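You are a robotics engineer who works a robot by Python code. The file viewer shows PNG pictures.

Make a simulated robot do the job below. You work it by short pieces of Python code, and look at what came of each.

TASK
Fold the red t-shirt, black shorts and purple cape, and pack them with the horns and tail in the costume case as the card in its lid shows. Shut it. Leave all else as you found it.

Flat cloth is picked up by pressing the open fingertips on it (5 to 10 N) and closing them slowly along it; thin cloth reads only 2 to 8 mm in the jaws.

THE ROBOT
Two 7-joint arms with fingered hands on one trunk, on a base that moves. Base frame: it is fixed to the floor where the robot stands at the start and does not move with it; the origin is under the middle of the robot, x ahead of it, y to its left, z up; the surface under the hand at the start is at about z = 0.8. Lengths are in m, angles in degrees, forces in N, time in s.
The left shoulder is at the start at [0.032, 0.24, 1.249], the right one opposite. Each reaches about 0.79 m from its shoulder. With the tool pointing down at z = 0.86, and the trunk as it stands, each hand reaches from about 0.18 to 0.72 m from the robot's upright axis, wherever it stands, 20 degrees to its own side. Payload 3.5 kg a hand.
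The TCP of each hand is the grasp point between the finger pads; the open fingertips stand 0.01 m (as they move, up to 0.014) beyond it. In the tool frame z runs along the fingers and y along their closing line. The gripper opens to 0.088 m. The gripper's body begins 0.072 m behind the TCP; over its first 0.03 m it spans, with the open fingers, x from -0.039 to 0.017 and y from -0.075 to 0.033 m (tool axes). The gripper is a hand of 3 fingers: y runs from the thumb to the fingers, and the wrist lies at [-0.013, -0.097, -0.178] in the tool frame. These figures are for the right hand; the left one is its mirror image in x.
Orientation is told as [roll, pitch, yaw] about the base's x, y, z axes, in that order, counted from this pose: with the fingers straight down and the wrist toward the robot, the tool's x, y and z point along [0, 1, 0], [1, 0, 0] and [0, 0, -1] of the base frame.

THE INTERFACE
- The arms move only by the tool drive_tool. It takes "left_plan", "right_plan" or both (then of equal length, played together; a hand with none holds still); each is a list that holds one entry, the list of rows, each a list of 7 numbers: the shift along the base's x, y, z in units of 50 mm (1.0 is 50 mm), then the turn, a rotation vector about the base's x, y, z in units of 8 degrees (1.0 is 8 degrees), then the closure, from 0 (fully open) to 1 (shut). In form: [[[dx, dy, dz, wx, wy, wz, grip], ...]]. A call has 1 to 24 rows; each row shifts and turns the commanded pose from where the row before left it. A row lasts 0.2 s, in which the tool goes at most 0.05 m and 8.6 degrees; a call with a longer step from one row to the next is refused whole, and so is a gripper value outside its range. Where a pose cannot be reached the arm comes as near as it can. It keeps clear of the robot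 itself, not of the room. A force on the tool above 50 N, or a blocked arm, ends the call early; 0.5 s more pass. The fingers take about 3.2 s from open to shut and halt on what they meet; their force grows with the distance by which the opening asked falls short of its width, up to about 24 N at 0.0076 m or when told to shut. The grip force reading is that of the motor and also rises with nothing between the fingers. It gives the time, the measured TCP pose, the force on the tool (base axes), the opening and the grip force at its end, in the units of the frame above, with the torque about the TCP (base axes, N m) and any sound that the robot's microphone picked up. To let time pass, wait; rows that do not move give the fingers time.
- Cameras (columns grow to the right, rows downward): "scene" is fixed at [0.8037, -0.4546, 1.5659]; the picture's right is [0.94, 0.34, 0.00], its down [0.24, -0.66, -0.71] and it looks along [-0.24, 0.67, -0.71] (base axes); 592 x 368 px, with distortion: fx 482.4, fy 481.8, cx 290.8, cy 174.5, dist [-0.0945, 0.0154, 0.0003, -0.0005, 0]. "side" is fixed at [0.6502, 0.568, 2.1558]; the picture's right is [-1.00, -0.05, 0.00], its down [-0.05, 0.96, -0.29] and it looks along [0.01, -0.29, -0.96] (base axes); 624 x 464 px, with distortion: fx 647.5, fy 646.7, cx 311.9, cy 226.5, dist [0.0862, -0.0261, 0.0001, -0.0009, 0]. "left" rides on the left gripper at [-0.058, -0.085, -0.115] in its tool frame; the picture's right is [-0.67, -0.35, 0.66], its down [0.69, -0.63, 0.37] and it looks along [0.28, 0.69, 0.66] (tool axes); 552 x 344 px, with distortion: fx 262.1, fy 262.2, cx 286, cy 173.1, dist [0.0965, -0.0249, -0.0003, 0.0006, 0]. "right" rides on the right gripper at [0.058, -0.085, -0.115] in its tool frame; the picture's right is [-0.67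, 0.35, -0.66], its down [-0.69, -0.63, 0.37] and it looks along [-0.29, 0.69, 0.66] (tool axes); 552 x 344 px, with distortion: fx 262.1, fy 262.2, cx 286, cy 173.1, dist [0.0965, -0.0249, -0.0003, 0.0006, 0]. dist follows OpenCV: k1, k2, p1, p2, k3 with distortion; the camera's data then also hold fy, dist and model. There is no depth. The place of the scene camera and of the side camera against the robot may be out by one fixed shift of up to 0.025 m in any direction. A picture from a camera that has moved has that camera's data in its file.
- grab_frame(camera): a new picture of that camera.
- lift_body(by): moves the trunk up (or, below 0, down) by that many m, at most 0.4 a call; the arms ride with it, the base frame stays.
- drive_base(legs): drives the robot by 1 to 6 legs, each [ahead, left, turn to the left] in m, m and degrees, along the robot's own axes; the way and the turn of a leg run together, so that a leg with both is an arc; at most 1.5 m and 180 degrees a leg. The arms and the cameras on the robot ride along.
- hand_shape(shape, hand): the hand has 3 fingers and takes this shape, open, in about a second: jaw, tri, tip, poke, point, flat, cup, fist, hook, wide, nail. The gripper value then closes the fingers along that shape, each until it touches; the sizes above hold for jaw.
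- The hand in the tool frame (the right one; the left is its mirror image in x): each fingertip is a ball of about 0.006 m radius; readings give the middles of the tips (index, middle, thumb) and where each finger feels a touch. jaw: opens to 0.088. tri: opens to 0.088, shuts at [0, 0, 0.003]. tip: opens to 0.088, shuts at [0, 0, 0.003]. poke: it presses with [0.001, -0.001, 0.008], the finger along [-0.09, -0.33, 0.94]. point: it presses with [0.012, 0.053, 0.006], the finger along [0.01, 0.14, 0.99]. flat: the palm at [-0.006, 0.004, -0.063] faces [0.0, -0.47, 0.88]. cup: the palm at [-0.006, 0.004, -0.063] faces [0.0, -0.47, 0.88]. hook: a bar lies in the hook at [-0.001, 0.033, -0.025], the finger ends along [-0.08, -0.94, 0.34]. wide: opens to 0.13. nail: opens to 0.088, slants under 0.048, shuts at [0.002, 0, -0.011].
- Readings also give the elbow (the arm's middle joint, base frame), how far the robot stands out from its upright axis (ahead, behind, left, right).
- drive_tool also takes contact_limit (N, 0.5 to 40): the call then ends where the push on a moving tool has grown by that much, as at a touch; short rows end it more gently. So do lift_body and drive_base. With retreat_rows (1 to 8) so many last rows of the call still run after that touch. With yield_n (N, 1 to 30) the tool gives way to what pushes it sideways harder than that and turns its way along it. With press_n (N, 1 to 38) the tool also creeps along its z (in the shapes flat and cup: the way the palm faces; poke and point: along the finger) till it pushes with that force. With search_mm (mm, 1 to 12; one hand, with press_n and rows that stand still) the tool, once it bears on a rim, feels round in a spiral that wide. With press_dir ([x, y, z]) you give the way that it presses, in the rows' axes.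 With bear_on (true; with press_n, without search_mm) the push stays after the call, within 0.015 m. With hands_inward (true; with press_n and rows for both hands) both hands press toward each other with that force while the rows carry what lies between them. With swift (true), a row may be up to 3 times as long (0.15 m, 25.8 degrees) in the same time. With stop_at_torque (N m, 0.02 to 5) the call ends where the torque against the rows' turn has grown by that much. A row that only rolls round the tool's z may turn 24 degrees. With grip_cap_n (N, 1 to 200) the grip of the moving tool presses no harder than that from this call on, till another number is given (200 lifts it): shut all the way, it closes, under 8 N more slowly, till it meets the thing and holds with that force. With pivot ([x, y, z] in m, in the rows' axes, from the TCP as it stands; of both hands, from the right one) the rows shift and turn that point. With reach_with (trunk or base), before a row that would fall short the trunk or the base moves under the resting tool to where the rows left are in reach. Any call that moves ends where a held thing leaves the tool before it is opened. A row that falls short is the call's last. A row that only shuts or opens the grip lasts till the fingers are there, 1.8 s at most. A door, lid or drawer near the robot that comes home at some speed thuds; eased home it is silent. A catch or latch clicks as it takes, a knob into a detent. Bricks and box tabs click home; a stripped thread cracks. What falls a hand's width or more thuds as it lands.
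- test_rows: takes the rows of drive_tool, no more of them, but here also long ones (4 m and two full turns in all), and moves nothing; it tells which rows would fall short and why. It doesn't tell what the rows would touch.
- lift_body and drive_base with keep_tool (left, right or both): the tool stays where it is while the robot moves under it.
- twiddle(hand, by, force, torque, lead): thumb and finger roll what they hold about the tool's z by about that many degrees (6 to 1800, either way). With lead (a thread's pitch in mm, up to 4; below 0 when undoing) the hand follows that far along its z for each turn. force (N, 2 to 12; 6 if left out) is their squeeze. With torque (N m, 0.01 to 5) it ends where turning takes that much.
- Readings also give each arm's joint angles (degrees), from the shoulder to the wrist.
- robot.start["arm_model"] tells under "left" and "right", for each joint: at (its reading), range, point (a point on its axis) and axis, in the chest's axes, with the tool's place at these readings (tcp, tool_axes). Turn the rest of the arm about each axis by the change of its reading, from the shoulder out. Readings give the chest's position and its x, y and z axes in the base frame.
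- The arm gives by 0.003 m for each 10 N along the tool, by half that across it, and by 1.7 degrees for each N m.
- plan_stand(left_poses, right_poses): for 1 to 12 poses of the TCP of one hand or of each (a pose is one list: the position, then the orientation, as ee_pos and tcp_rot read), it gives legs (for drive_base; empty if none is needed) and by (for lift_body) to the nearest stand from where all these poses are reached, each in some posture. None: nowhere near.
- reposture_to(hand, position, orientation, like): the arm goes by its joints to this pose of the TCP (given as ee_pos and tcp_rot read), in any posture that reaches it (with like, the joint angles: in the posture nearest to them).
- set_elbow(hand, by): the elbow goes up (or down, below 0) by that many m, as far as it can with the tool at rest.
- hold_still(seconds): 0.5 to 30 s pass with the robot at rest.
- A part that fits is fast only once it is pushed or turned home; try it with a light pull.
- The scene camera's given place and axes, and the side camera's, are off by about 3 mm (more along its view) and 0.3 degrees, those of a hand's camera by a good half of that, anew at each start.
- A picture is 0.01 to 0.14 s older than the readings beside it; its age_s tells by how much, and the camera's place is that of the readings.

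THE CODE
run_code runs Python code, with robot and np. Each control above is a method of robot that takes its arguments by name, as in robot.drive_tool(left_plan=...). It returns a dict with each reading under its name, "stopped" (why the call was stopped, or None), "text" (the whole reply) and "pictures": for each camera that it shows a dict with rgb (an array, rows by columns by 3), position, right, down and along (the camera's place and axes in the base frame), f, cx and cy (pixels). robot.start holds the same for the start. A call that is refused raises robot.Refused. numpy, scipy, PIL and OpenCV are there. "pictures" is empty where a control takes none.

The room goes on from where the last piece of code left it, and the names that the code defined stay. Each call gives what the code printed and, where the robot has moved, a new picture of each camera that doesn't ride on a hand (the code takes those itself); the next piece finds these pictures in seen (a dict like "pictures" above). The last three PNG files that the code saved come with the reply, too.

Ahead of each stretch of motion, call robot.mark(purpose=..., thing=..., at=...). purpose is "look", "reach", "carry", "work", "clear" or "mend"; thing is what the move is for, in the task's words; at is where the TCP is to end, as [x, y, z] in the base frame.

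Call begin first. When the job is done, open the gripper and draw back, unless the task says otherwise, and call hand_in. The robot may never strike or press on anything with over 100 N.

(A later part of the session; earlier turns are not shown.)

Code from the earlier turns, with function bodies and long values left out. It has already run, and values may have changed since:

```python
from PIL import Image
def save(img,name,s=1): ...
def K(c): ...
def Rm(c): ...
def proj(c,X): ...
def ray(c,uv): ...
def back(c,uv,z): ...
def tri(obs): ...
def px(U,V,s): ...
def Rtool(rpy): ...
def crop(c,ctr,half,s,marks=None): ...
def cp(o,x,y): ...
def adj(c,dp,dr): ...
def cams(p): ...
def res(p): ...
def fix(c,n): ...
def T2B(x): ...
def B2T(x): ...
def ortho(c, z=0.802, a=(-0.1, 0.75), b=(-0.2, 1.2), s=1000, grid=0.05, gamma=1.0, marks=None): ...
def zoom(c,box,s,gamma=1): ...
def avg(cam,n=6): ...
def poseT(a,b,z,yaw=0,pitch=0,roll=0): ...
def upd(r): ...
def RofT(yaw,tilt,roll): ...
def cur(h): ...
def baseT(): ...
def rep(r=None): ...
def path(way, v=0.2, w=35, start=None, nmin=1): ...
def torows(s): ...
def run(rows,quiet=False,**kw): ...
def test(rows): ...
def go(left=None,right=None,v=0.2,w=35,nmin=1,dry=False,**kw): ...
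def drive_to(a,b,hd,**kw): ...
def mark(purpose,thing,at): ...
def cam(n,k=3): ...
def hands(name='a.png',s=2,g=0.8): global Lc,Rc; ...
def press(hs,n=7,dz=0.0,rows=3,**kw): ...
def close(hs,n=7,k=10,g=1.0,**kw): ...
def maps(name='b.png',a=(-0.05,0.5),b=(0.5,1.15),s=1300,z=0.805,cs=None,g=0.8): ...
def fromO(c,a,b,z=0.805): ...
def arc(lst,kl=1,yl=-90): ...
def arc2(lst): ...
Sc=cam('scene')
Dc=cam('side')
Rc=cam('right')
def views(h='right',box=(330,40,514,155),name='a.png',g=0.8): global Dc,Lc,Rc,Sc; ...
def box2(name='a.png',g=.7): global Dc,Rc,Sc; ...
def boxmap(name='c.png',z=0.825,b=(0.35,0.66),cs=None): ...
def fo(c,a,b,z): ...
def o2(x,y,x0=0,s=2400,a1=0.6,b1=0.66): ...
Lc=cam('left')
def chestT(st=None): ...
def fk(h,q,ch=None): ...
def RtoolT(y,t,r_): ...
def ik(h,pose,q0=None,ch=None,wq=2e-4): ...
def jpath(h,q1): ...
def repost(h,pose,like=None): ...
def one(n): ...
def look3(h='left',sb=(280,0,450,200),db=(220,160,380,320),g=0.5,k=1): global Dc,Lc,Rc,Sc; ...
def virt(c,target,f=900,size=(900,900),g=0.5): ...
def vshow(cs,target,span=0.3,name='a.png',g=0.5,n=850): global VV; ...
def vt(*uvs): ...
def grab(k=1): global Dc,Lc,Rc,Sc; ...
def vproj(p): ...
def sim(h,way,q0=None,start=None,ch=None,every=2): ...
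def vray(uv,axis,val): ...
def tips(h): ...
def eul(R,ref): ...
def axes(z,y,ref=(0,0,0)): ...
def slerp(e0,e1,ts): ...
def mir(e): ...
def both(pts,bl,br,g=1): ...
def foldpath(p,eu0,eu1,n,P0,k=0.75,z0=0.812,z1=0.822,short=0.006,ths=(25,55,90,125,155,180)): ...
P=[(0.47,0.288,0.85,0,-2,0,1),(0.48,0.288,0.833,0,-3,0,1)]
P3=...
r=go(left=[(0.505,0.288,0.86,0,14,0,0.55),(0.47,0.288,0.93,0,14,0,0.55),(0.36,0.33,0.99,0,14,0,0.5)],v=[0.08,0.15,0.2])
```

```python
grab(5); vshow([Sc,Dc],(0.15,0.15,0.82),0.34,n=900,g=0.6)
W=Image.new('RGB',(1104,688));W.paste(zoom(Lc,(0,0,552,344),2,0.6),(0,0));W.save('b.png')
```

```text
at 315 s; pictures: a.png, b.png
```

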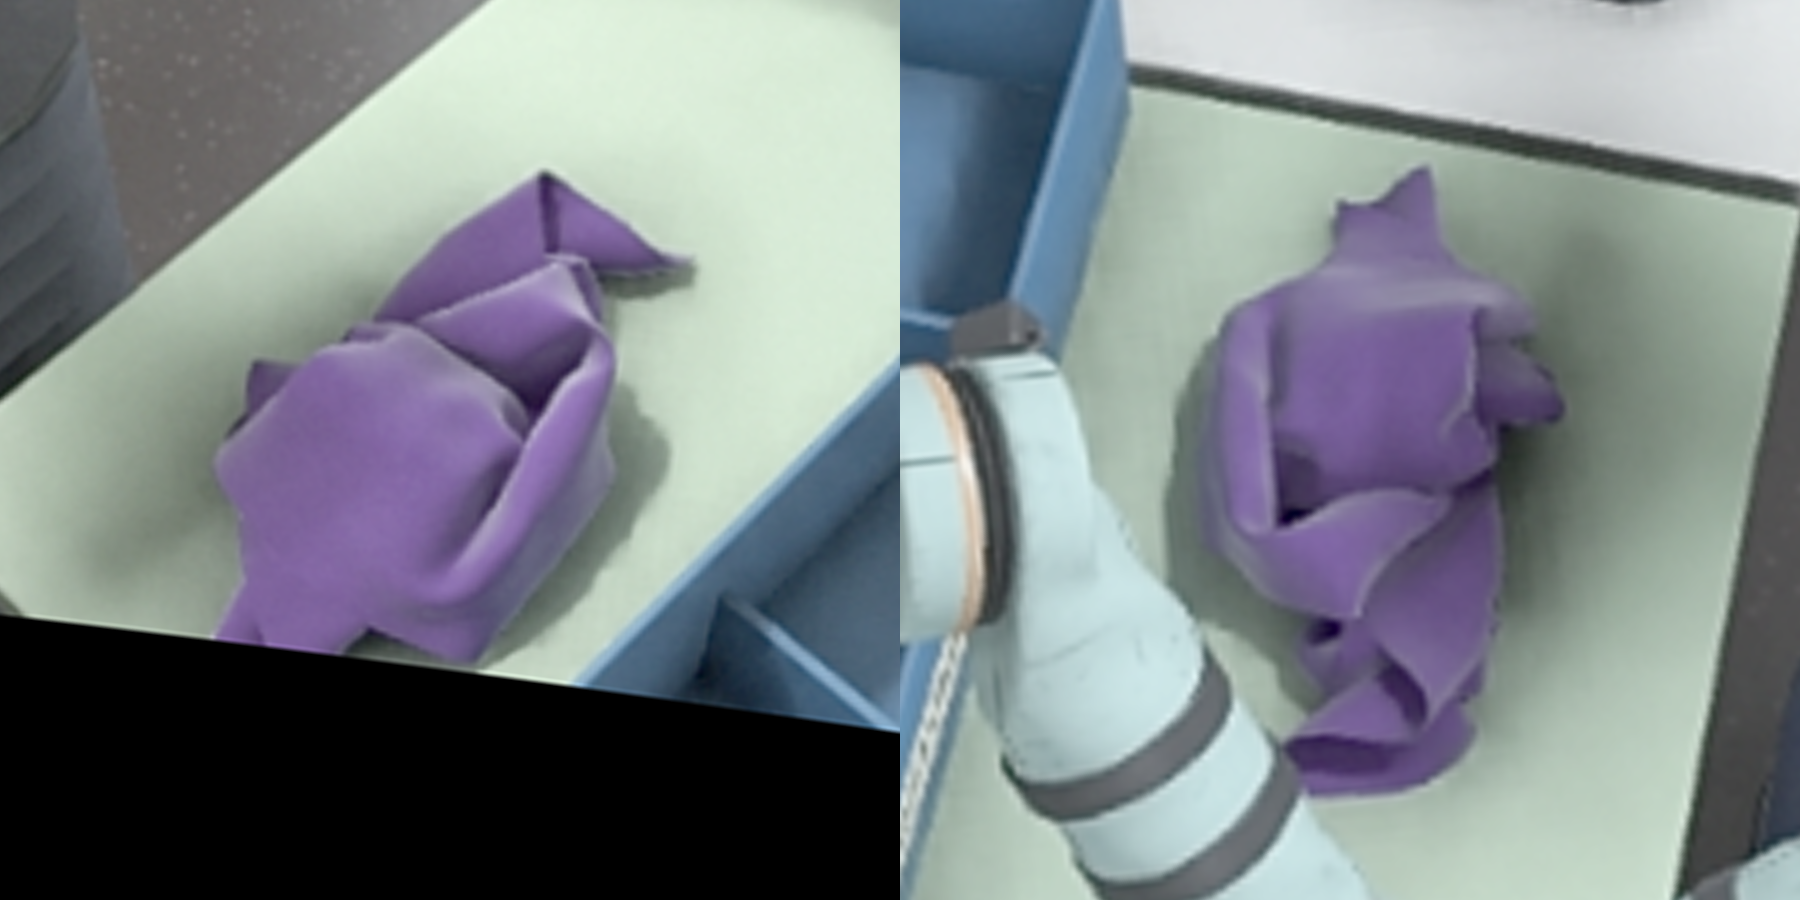

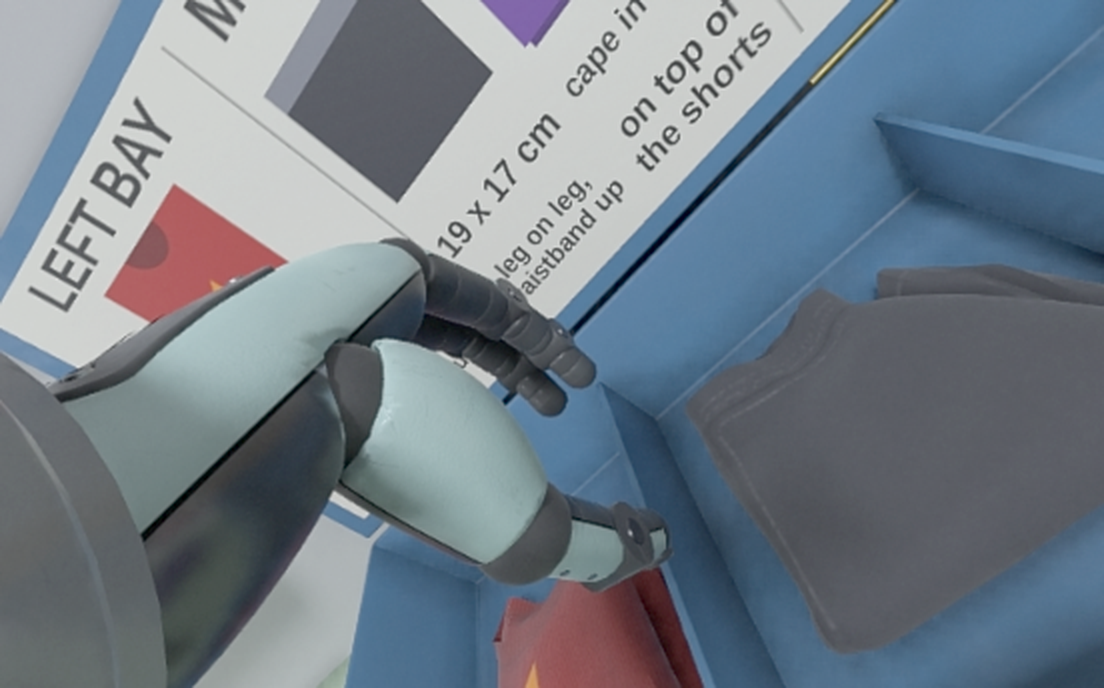

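```python
mark('reach','purple cape (corners)',(0.155,0.28,0.82))
r=upd(robot.lift_body(by=0.22,keep_tool='both'));rep(r)
wl=[(0.25,0.34,0.98,-30,10,0,0.5),(0.175,0.33,0.92,-70,5,0,0.5)]
wr=[(0.165,-0.07,0.95,55,14,0,0.5),(0.165,-0.02,0.92,70,5,0,0.5)]
if go(left=wl,right=wr,dry=True): r=go(left=wl,right=wr)
grab(3); hands('b.png',2,0.6); vshow([Lc,Rc],(0.15,0.15,0.82),0.36,n=900,g=0.6)
```

```text
l [0.3593 0.3305 0.9885] [ 0.2 14.  -0.1] open 0.0432 gf 0.0 F [ 0.3  0.6 -0.1] q [ 34  27 -16  74  34 -59  37] elb [-0.06  0.41  1.12]
  r [ 0.1629 -0.1001  0.9582] [39.9 21.7  0.4] open 0.0429 gf 0.0 F [-1.9  1.  -0.3] q [ 18  53 -45 110  41 -29  26] elb [-0.15 -0.41  1.14]
  t 318.9 base [-0.27   0.058  0.2  ] chest [-0.295  0.057  1.322]
TEST n=12 k=1 ['every row is in reach']
  l [0.1763 0.3297 0.9211] [-70.1   5.2  -0.1] open 0.0432 gf 0.0 F [-0.9 -1.1  0.6] q [ 21  46 -25  81 109 -74 -44] elb [-0.13  0.5   1.13]
  r [ 0.1652 -0.0196  0.9209] [69.8  5.   0. ] open 0.0429 gf 0.0 F [-0.9  1.  -1.1] q [ 55  46 -82  92  89 -29 -12] elb [-0.01 -0.34  1.22]
  t 322.4 base [-0.27   0.058  0.2  ] chest [-0.295  0.058  1.323]
at 322 s; pictures: scene, side, b.png, a.png
```

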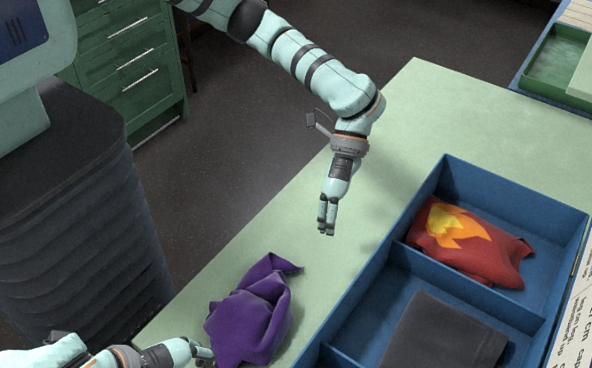

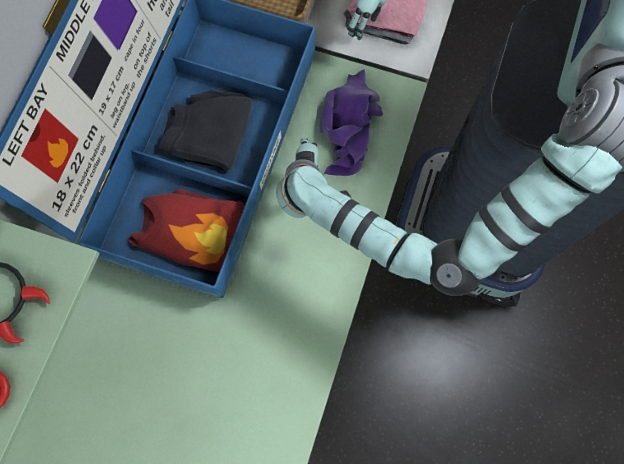

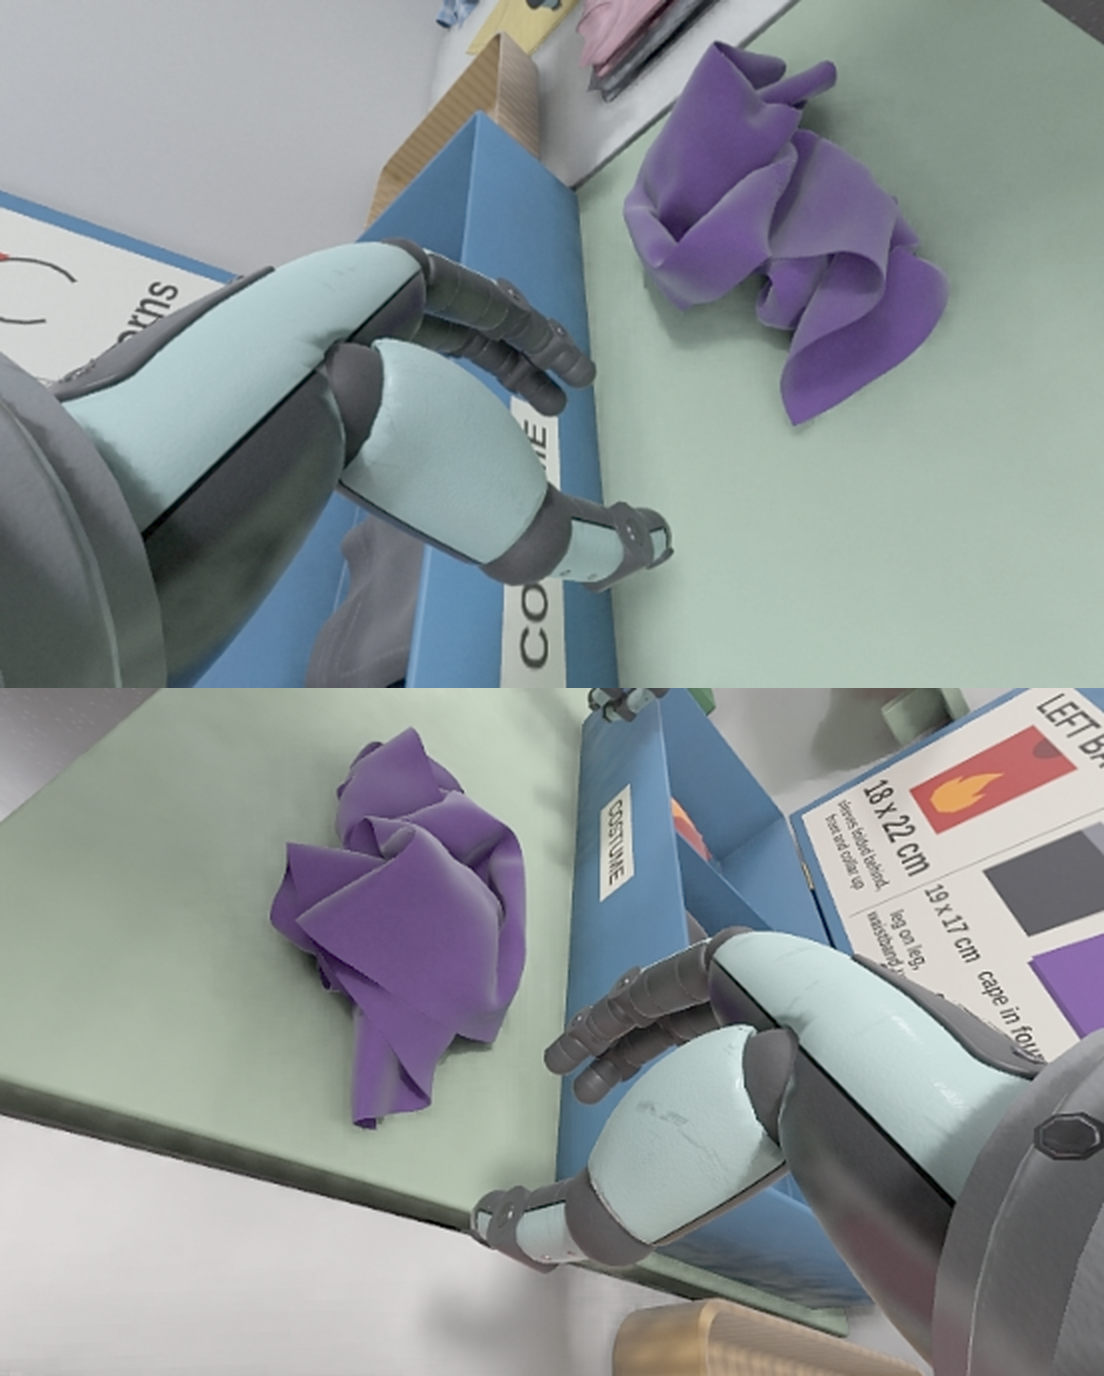

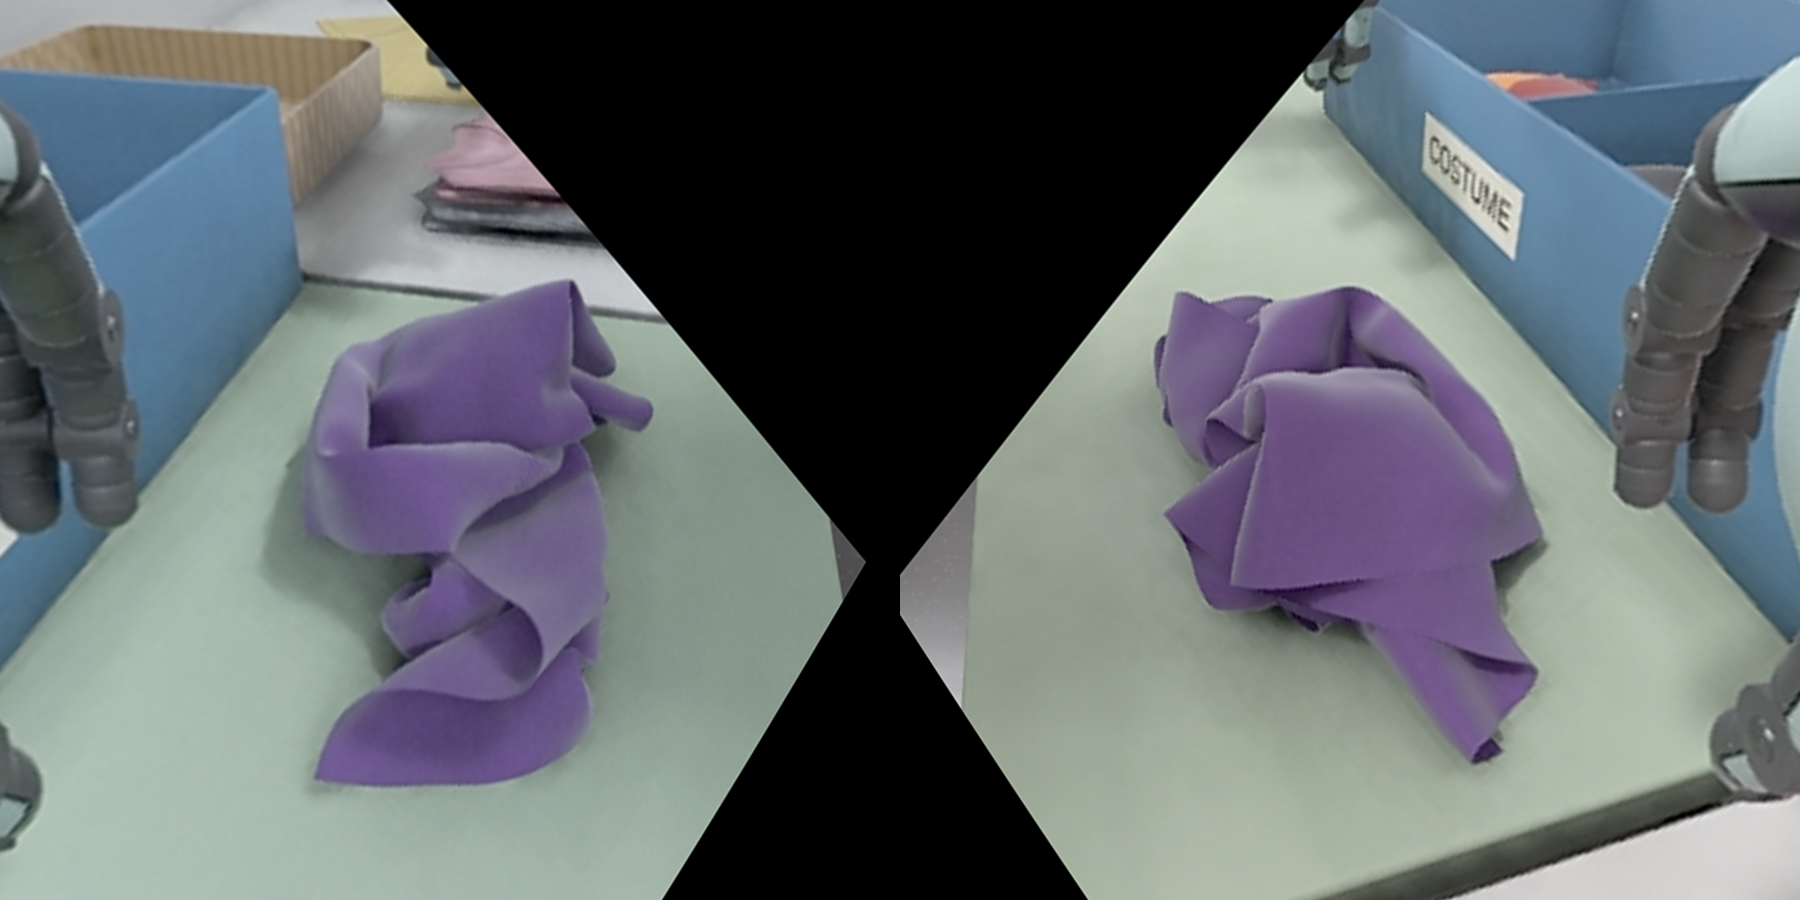

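```python
grab(4); vshow([Lc,Sc,Dc,Rc],(0.125,0.09,0.83),0.2,n=800,g=0.6)
```

```text
at 322 s; pictures: a.png
```

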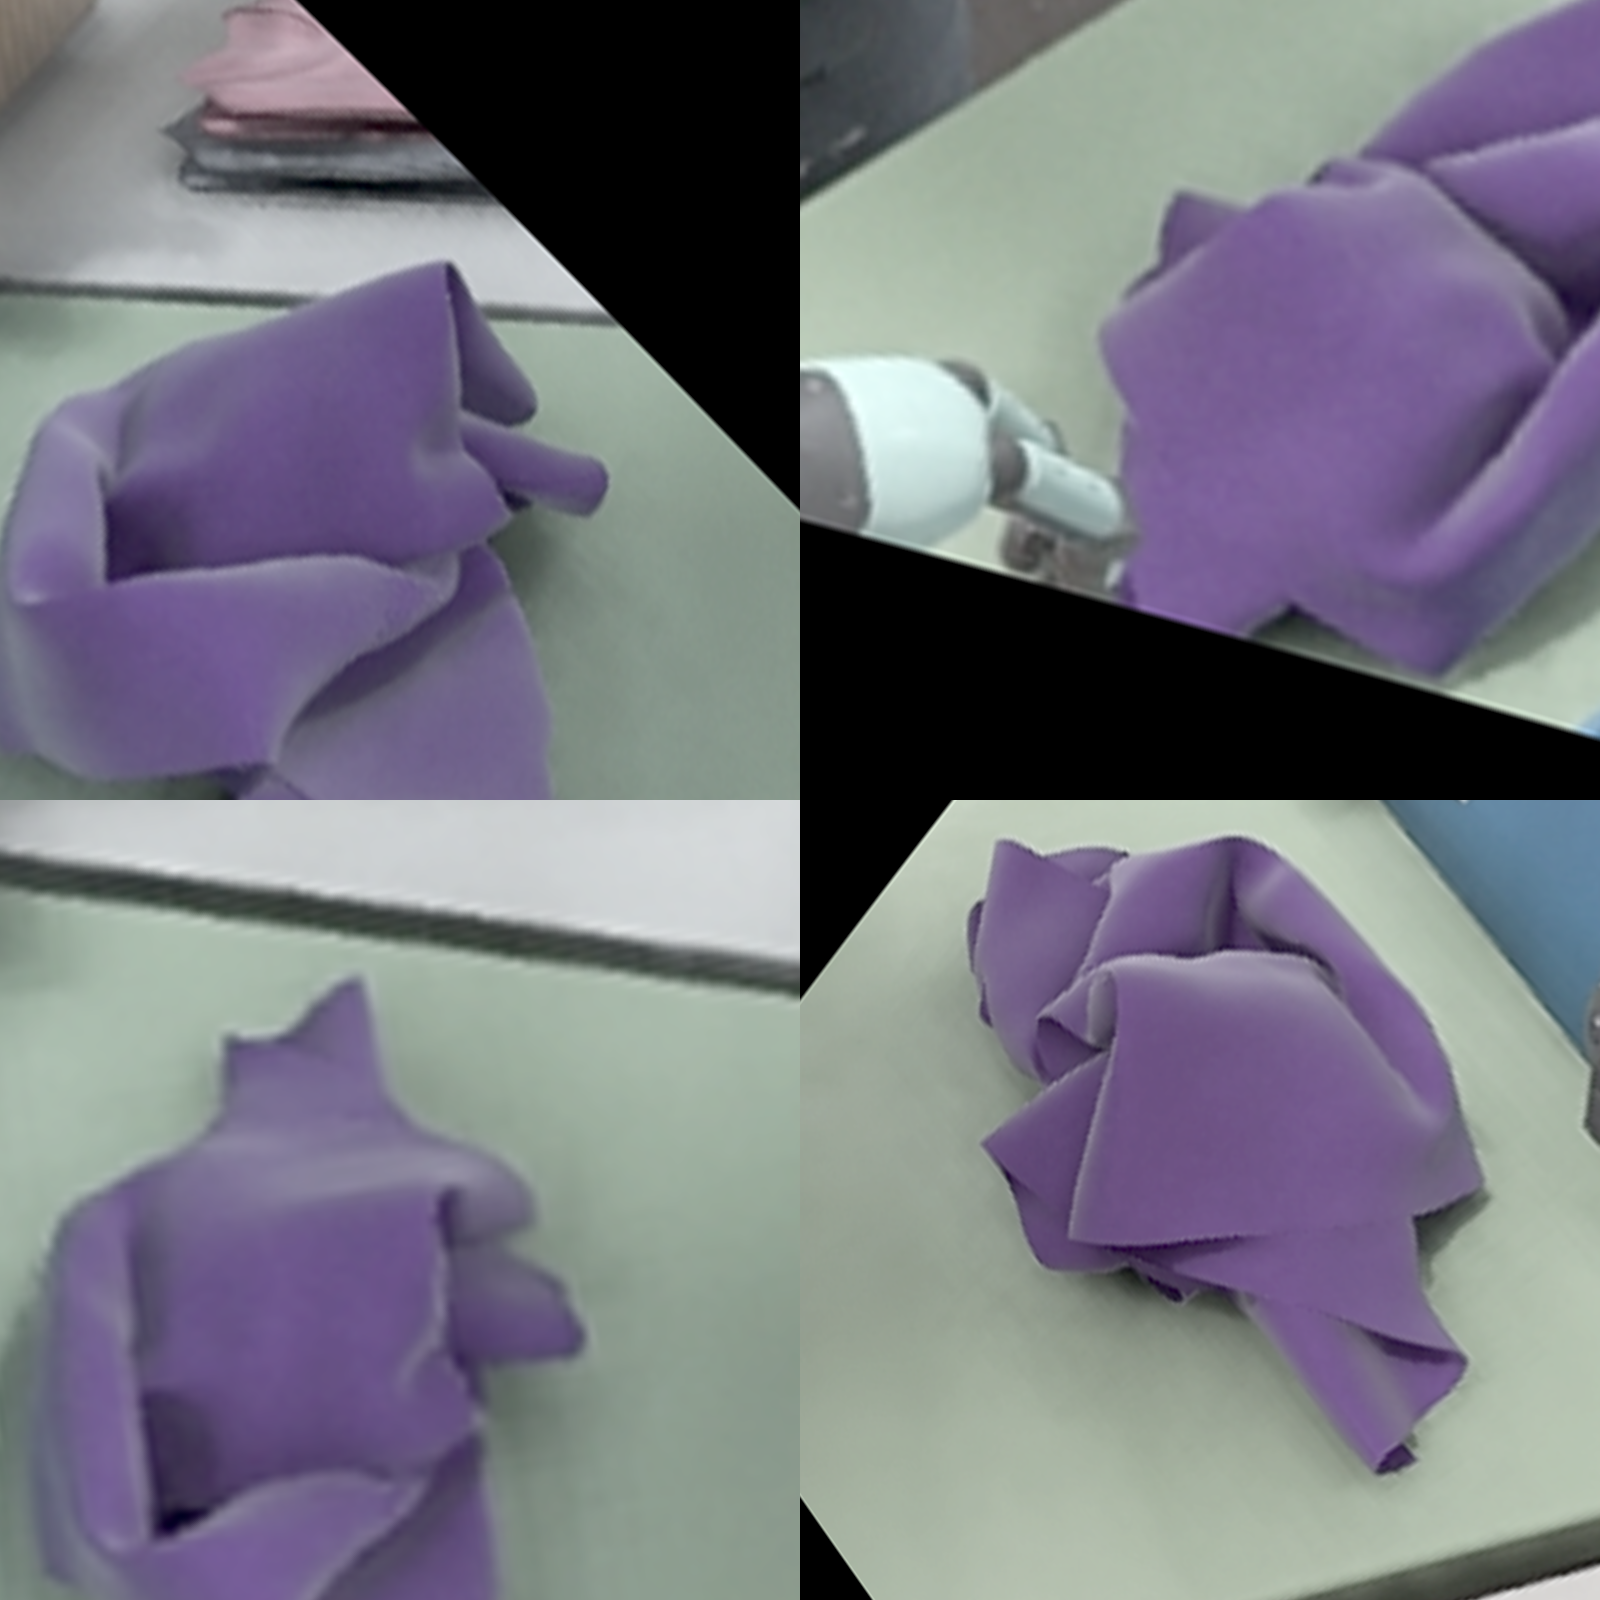

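```python
C2=vt((1070,1240),(1102,332),(533,412))
vt((1070,1240),(535,1222))
pk=vt((1115,972),(450,262),(450,1190))
far=vt((1482,1190),(1440,678))
print('edge mid',[np.round(vray((1250,1235),2,z),3) for z in (0.82,0.83,0.84)],[np.round(vray((1140,420),2,z),3) for z in (0.82,0.83,0.84)])
vt((983,1143),(1180,192),(585,1340))
vt((1465,1360),(228,1040));vt((1378,1472),(358,978))
vshow([Lc,Sc,Dc],(0.135,0.26,0.81),0.14,n=700,g=0.6)
```

```text
[0.0919 0.0853 0.8266] [[np.float64(3.8), np.float64(8.2)], [np.float64(4.6), np.float64(-7.5)], [np.float64(-0.3), np.float64(-2.4)]]
[0.0913 0.0887 0.8261] [[np.float64(-1.0), np.float64(0.2)], [np.float64(-1.0), np.float64(-0.2)]]
[0.1106 0.1147 0.883 ] [[np.float64(-4.2), np.float64(3.5)], [np.float64(3.0), np.float64(-4.4)], [np.float64(-7.3), np.float64(2.2)]]
[0.2115 0.0991 0.8012] [[np.float64(-0.6), np.float64(-0.7)], [np.float64(-0.4), np.float64(1.0)]]
edge mid [array([0.137, 0.084, 0.82 ]), array([0.134, 0.076, 0.83 ]), array([0.131, 0.067, 0.84 ])] [array([0.116, 0.078, 0.82 ]), array([0.12 , 0.075, 0.83 ]), array([0.125, 0.072, 0.84 ])]
[0.0743 0.1223 0.8317] [[np.float64(-3.0), np.float64(1.1)], [np.float64(0.6), np.float64(-0.2)], [np.float64(-2.9), np.float64(-0.7)]]
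[0.178  0.0403 0.8105] [[np.float64(-0.3), np.float64(0.0)], [np.float64(-0.3), np.float64(-0.2)]]
[0.1473 0.0172 0.8111] [[np.float64(2.5), np.float64(-0.4)], [np.float64(2.0), np.float64(0.9)]]
at 322 s; pictures: a.png
```

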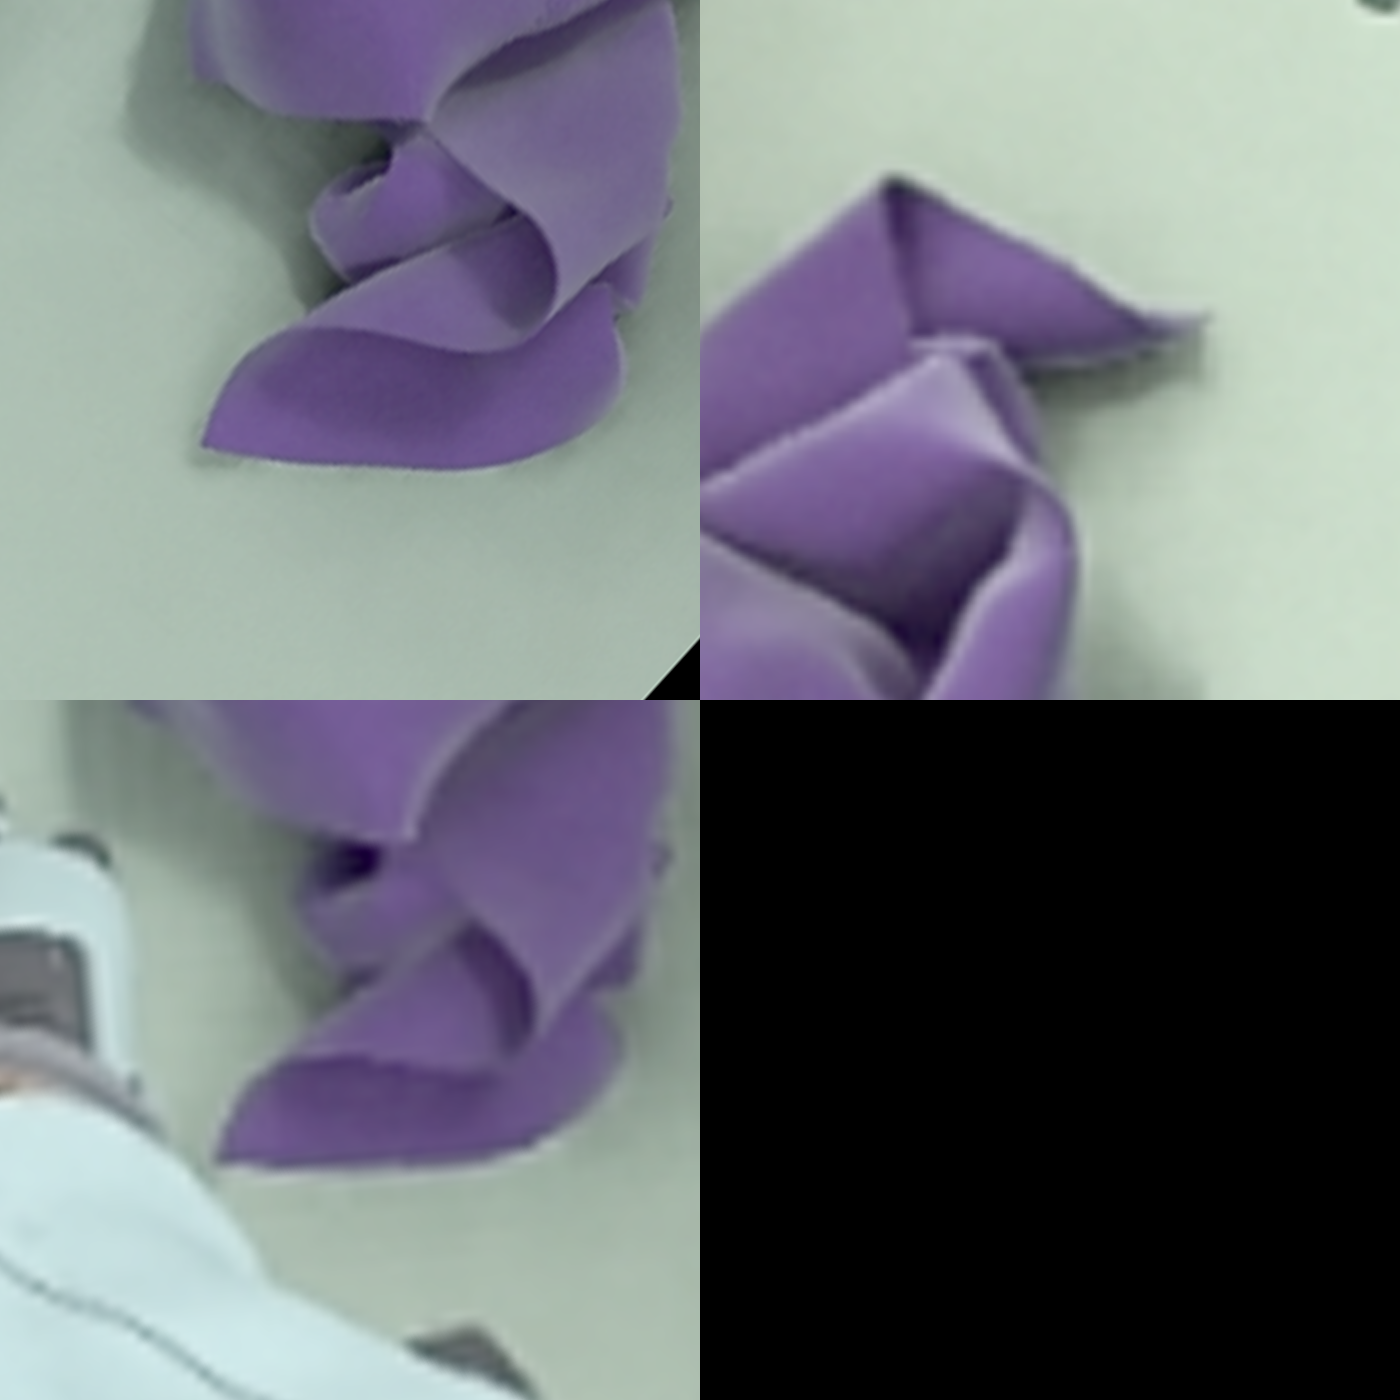

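```python
C1=vt((203,445),(1212,316),(215,1162))
vt((310,329),(1095,285),(300,1058))
vt((535,340),(895,177),(525,1055))
for uv in [(300,460),(400,467),(500,466),(590,425),(620,370)]: print(uv,np.round(vray(uv,2,0.803),3))
for uv in [(1100,355),(1030,365),(1160,335)]: print(uv,np.round(vray(uv,2,0.806),3))
```

```text
[0.1557 0.288  0.8068] [[np.float64(0.3), np.float64(0.4)], [np.float64(2.6), np.float64(0.4)], [np.float64(2.2), np.float64(-1.0)]]
[0.1408 0.2693 0.8267] [[np.float64(-5.0), np.float64(1.9)], [np.float64(6.4), np.float64(1.0)], [np.float64(10.8), np.float64(-4.0)]]
[0.0979 0.2626 0.8346] [[np.float64(7.5), np.float64(-1.9)], [np.float64(12.3), np.float64(3.4)], [np.float64(5.9), np.float64(-1.3)]]
(300, 460) [0.138 0.283 0.803]
(400, 467) [0.119 0.279 0.803]
(500, 466) [0.1   0.272 0.803]
(590, 425) [0.086 0.258 0.803]
(620, 370) [0.083 0.243 0.803]
(1100, 355) [0.142 0.267 0.806]
(1030, 365) [0.132 0.257 0.806]
(1160, 335) [0.149 0.278 0.806]
at 322 s; pictures: none, as the robot has not moved
```

```python
mark('reach','purple cape (corner)',(0.137,0.266,0.815))
wl=[(0.14,0.275,0.865,-65,2,0,0.64),(0.137,0.266,0.815,-65,0,0,0.64)]
if go(left=wl,dry=True): r=go(left=wl,v=[0.15,0.07])
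grab(1); vshow([Lc,Sc,Dc,Rc],(0.137,0.266,0.82),0.13,n=600,g=0.6)
```

```text
TEST n=5 k=1 ['every row is in reach']
  l [0.1369 0.2662 0.8153] [-65.2   0.1   0.2] open 0.0332 gf 0.0 F [ 0.1 -0.8  1.3] q [ 16  35 -33  79  86 -59 -40] elb [-0.15  0.45  1.09]
  r [ 0.1651 -0.0199  0.921 ] [69.8  5.   0. ] open 0.0429 gf 0.1 F [-0.7  1.  -0.9] q [ 55  46 -82  92  89 -29 -12] elb [-0.01 -0.34  1.22]
  t 324.3 base [-0.27   0.058  0.2  ] chest [-0.295  0.057  1.323]
at 324 s; pictures: scene, side, a.png
```

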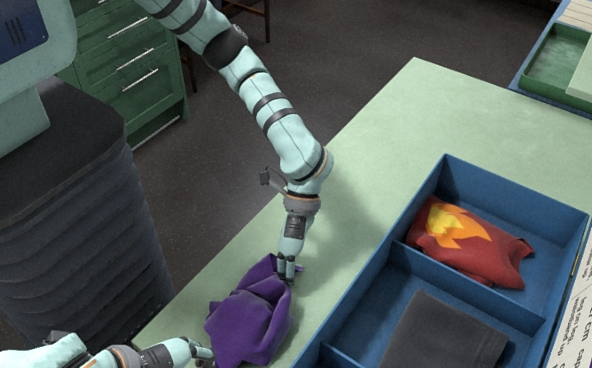

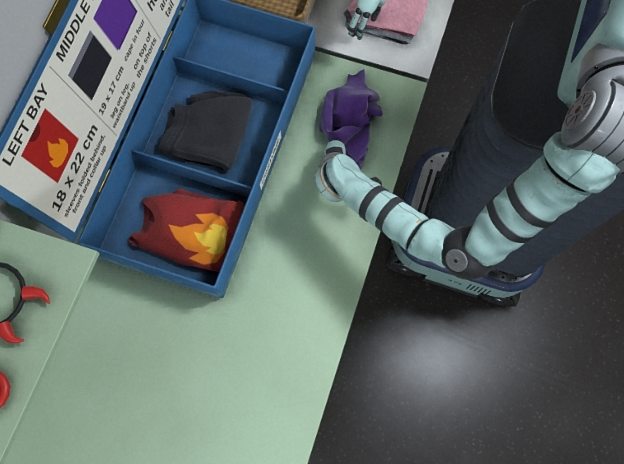

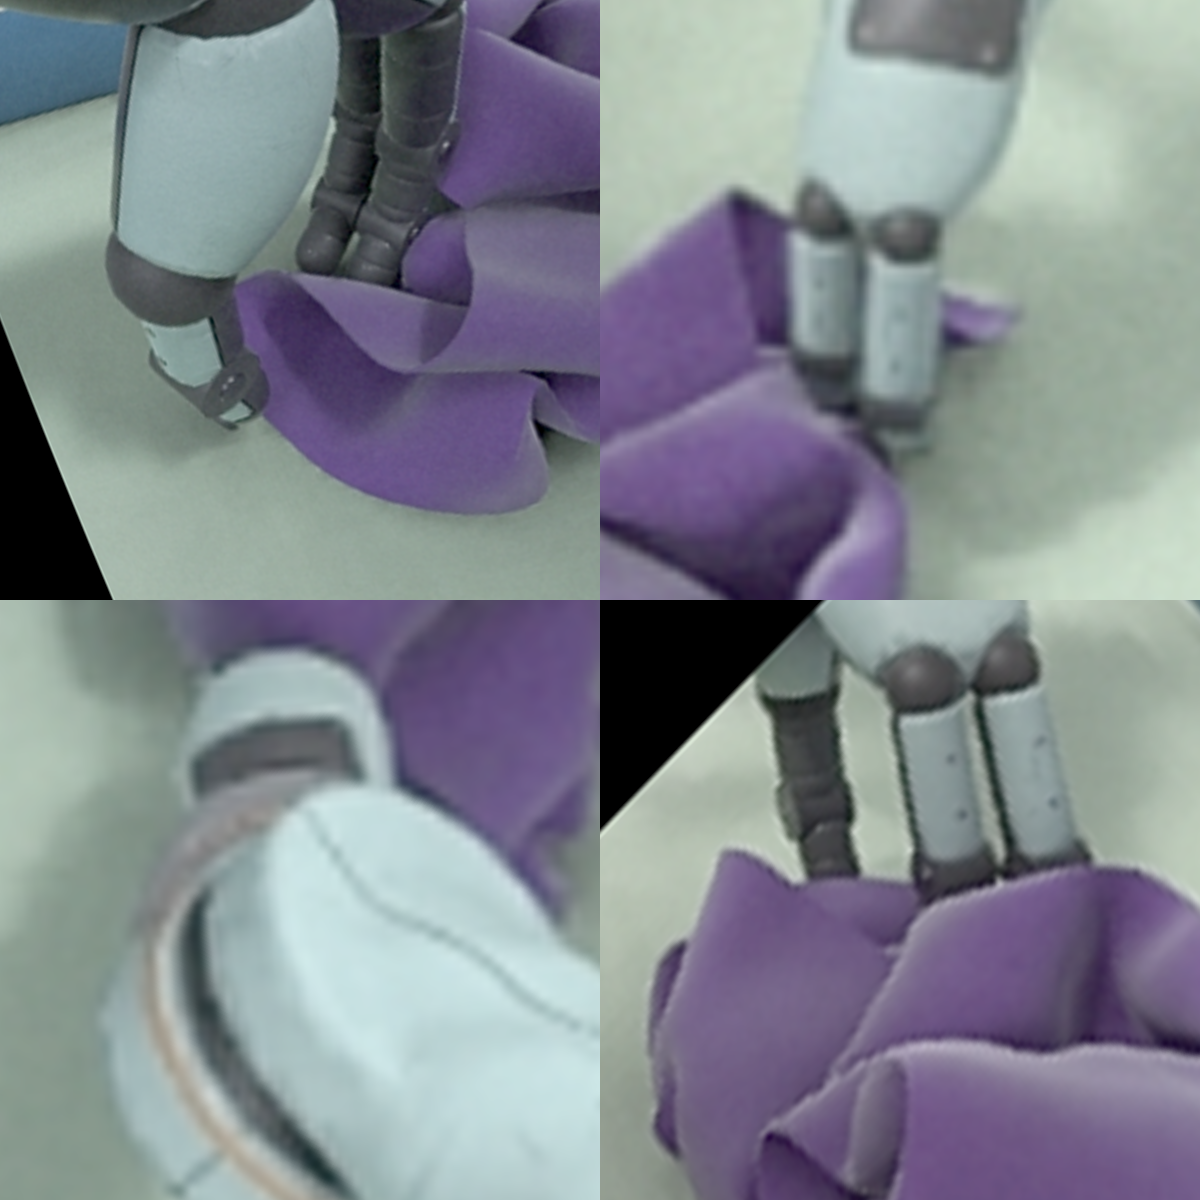

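```python
r=go(left=[(0.137,0.266,0.8135,-65,0,0,1.0)],nmin=7,quiet=True); r=close(['left'],0,1)
mark('work','purple cape (lift and unfold)',(0.17,0.30,1.38))
wl=[(0.14,0.265,0.88,-62,3,0,1),(0.15,0.26,1.0,-50,12,0,1)]
wl2=[(0.16,0.27,1.2,-35,28,0,1),(0.175,0.30,1.38,-25,42,0,1)]
sim('left',wl+wl2,every=4)
if go(left=wl+wl2,dry=True): r=go(left=wl,v=0.1)
grab(1); vshow([Lc,Sc,Dc,Rc],(0.14,0.22,0.9),0.36,n=700,g=0.6)
```

```text
l [0.1371 0.2666 0.8135] [-64.8  -0.3  -0.3] open 0.0 gf 24.2 F [-1.8 -0.8  1.4] q [ 16  35 -33  78  86 -59 -40] elb [-0.15  0.45  1.09]
  r [ 0.1651 -0.0199  0.921 ] [69.8  5.   0.1] open 0.0429 gf 0.0 F [-0.8  1.  -1. ] q [ 55  46 -82  92  89 -29 -12] elb [-0.01 -0.34  1.22]
  t 328.6 base [-0.27   0.058  0.2  ] chest [-0.295  0.057  1.323]
[  0.14   0.27   0.83 -64.26   0.52  -0.18] [ 16.  37. -32.  82.  86. -60. -37.] 0.0 0.0 [-0.15  0.46  1.09]
[  0.15   0.26   0.98 -51.5   10.76   0.  ] [ 12.  47. -22. 109.  82. -62.  -7.] 0.0 0.0 [-0.17  0.51  1.12]
[  0.16   0.27   1.14 -39.29  22.89   0.  ] [ 13.  53.  -8. 127.  78. -65.  20.] 0.0 0.0 [-0.17  0.53  1.15]
[  0.17   0.28   1.29 -29.78  34.8    0.  ] [ 23.  61.   4. 134.  80. -70.  42.] 0.0 0.0 [-0.14  0.55  1.21]
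[  0.17   0.3    1.38 -25.    42.     0.  ] [ 32.  67.   8. 131.  83. -72.  50.] 0.0 0.0 [-0.12  0.56  1.25]
TEST n=16 k=1 ['every row is in reach']
  l [0.1495 0.2597 1.0004] [-50.2  12.2   0.3] open 0.0 gf 23.8 F [-1.  -0.3  0.5] q [ 12  48 -21 113  81 -62  -3] elb [-0.18  0.51  1.12]
  r [ 0.1651 -0.0196  0.921 ] [69.8  5.   0. ] open 0.0429 gf 0.0 F [-0.8  0.9 -0.8] q [ 55  46 -82  92  89 -29 -12] elb [-0.01 -0.34  1.22]
  t 332.0 base [-0.27   0.058  0.2  ] chest [-0.296  0.058  1.324]
at 332 s; pictures: scene, side, a.png
```

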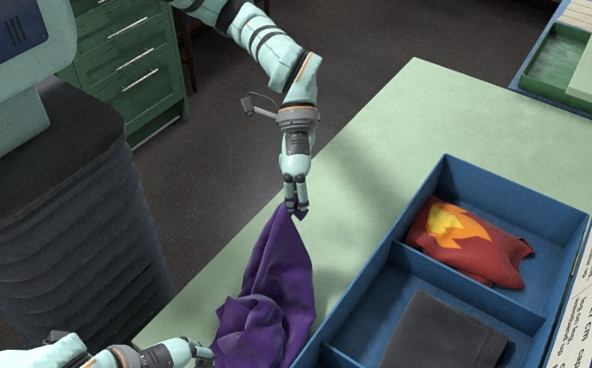

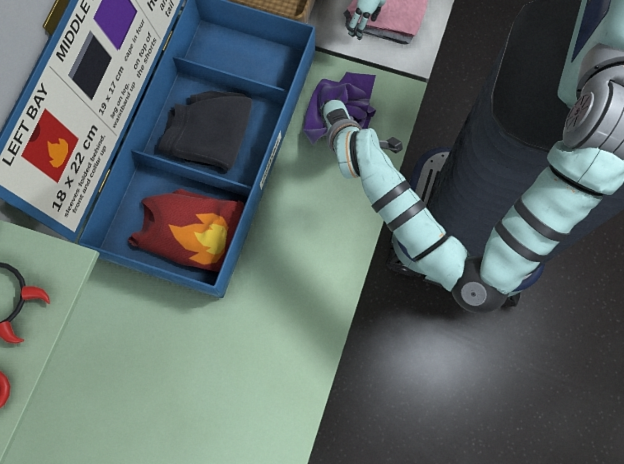

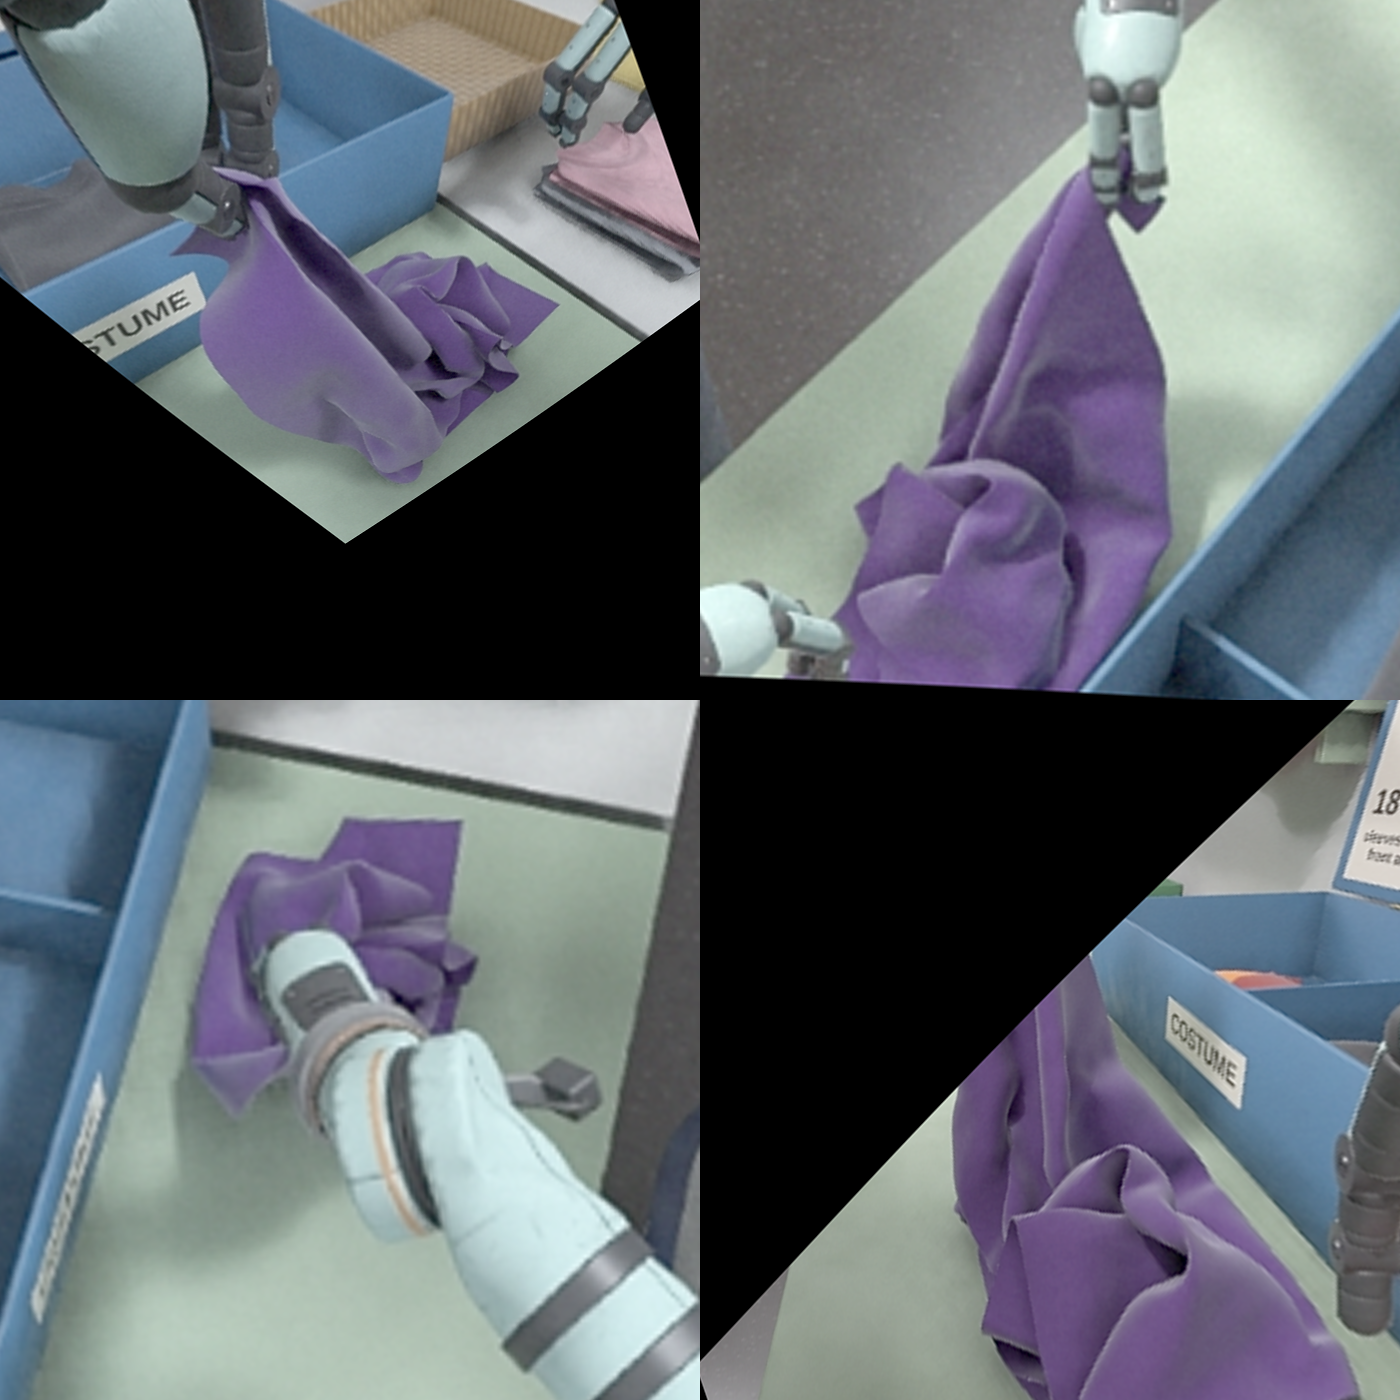

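```python
wr2=[(0.13,-0.02,0.98,62,20,0,0.5),(0.11,0.03,1.04,55,35,0,0.5)]
if go(left=wl2,right=wr2,dry=True): r=go(left=wl2,right=wr2,v=0.11)
grab(1); vshow([Lc,Sc,Dc,Rc],(0.17,0.28,1.08),0.66,n=800,g=0.6)
```

```text
TEST n=11 k=1 ['every row is in reach']
  l [0.1753 0.3    1.3796] [-24.9  42.   -0.3] open 0.0 gf 24.4 F [-0.3 -0.8 -1.7] q [ 33  66   8 131  83 -73  50] elb [-0.12  0.56  1.25]
  r [0.1104 0.0304 1.0404] [55.3 35.  -0.3] open 0.0429 gf 0.1 F [-1.3  1.8  0.3] q [ 20  43 -46 122  38 -31  21] elb [-0.14 -0.37  1.11]
  t 337.1 base [-0.27   0.058  0.2  ] chest [-0.296  0.058  1.324]
at 338 s; pictures: scene, side, a.png
```

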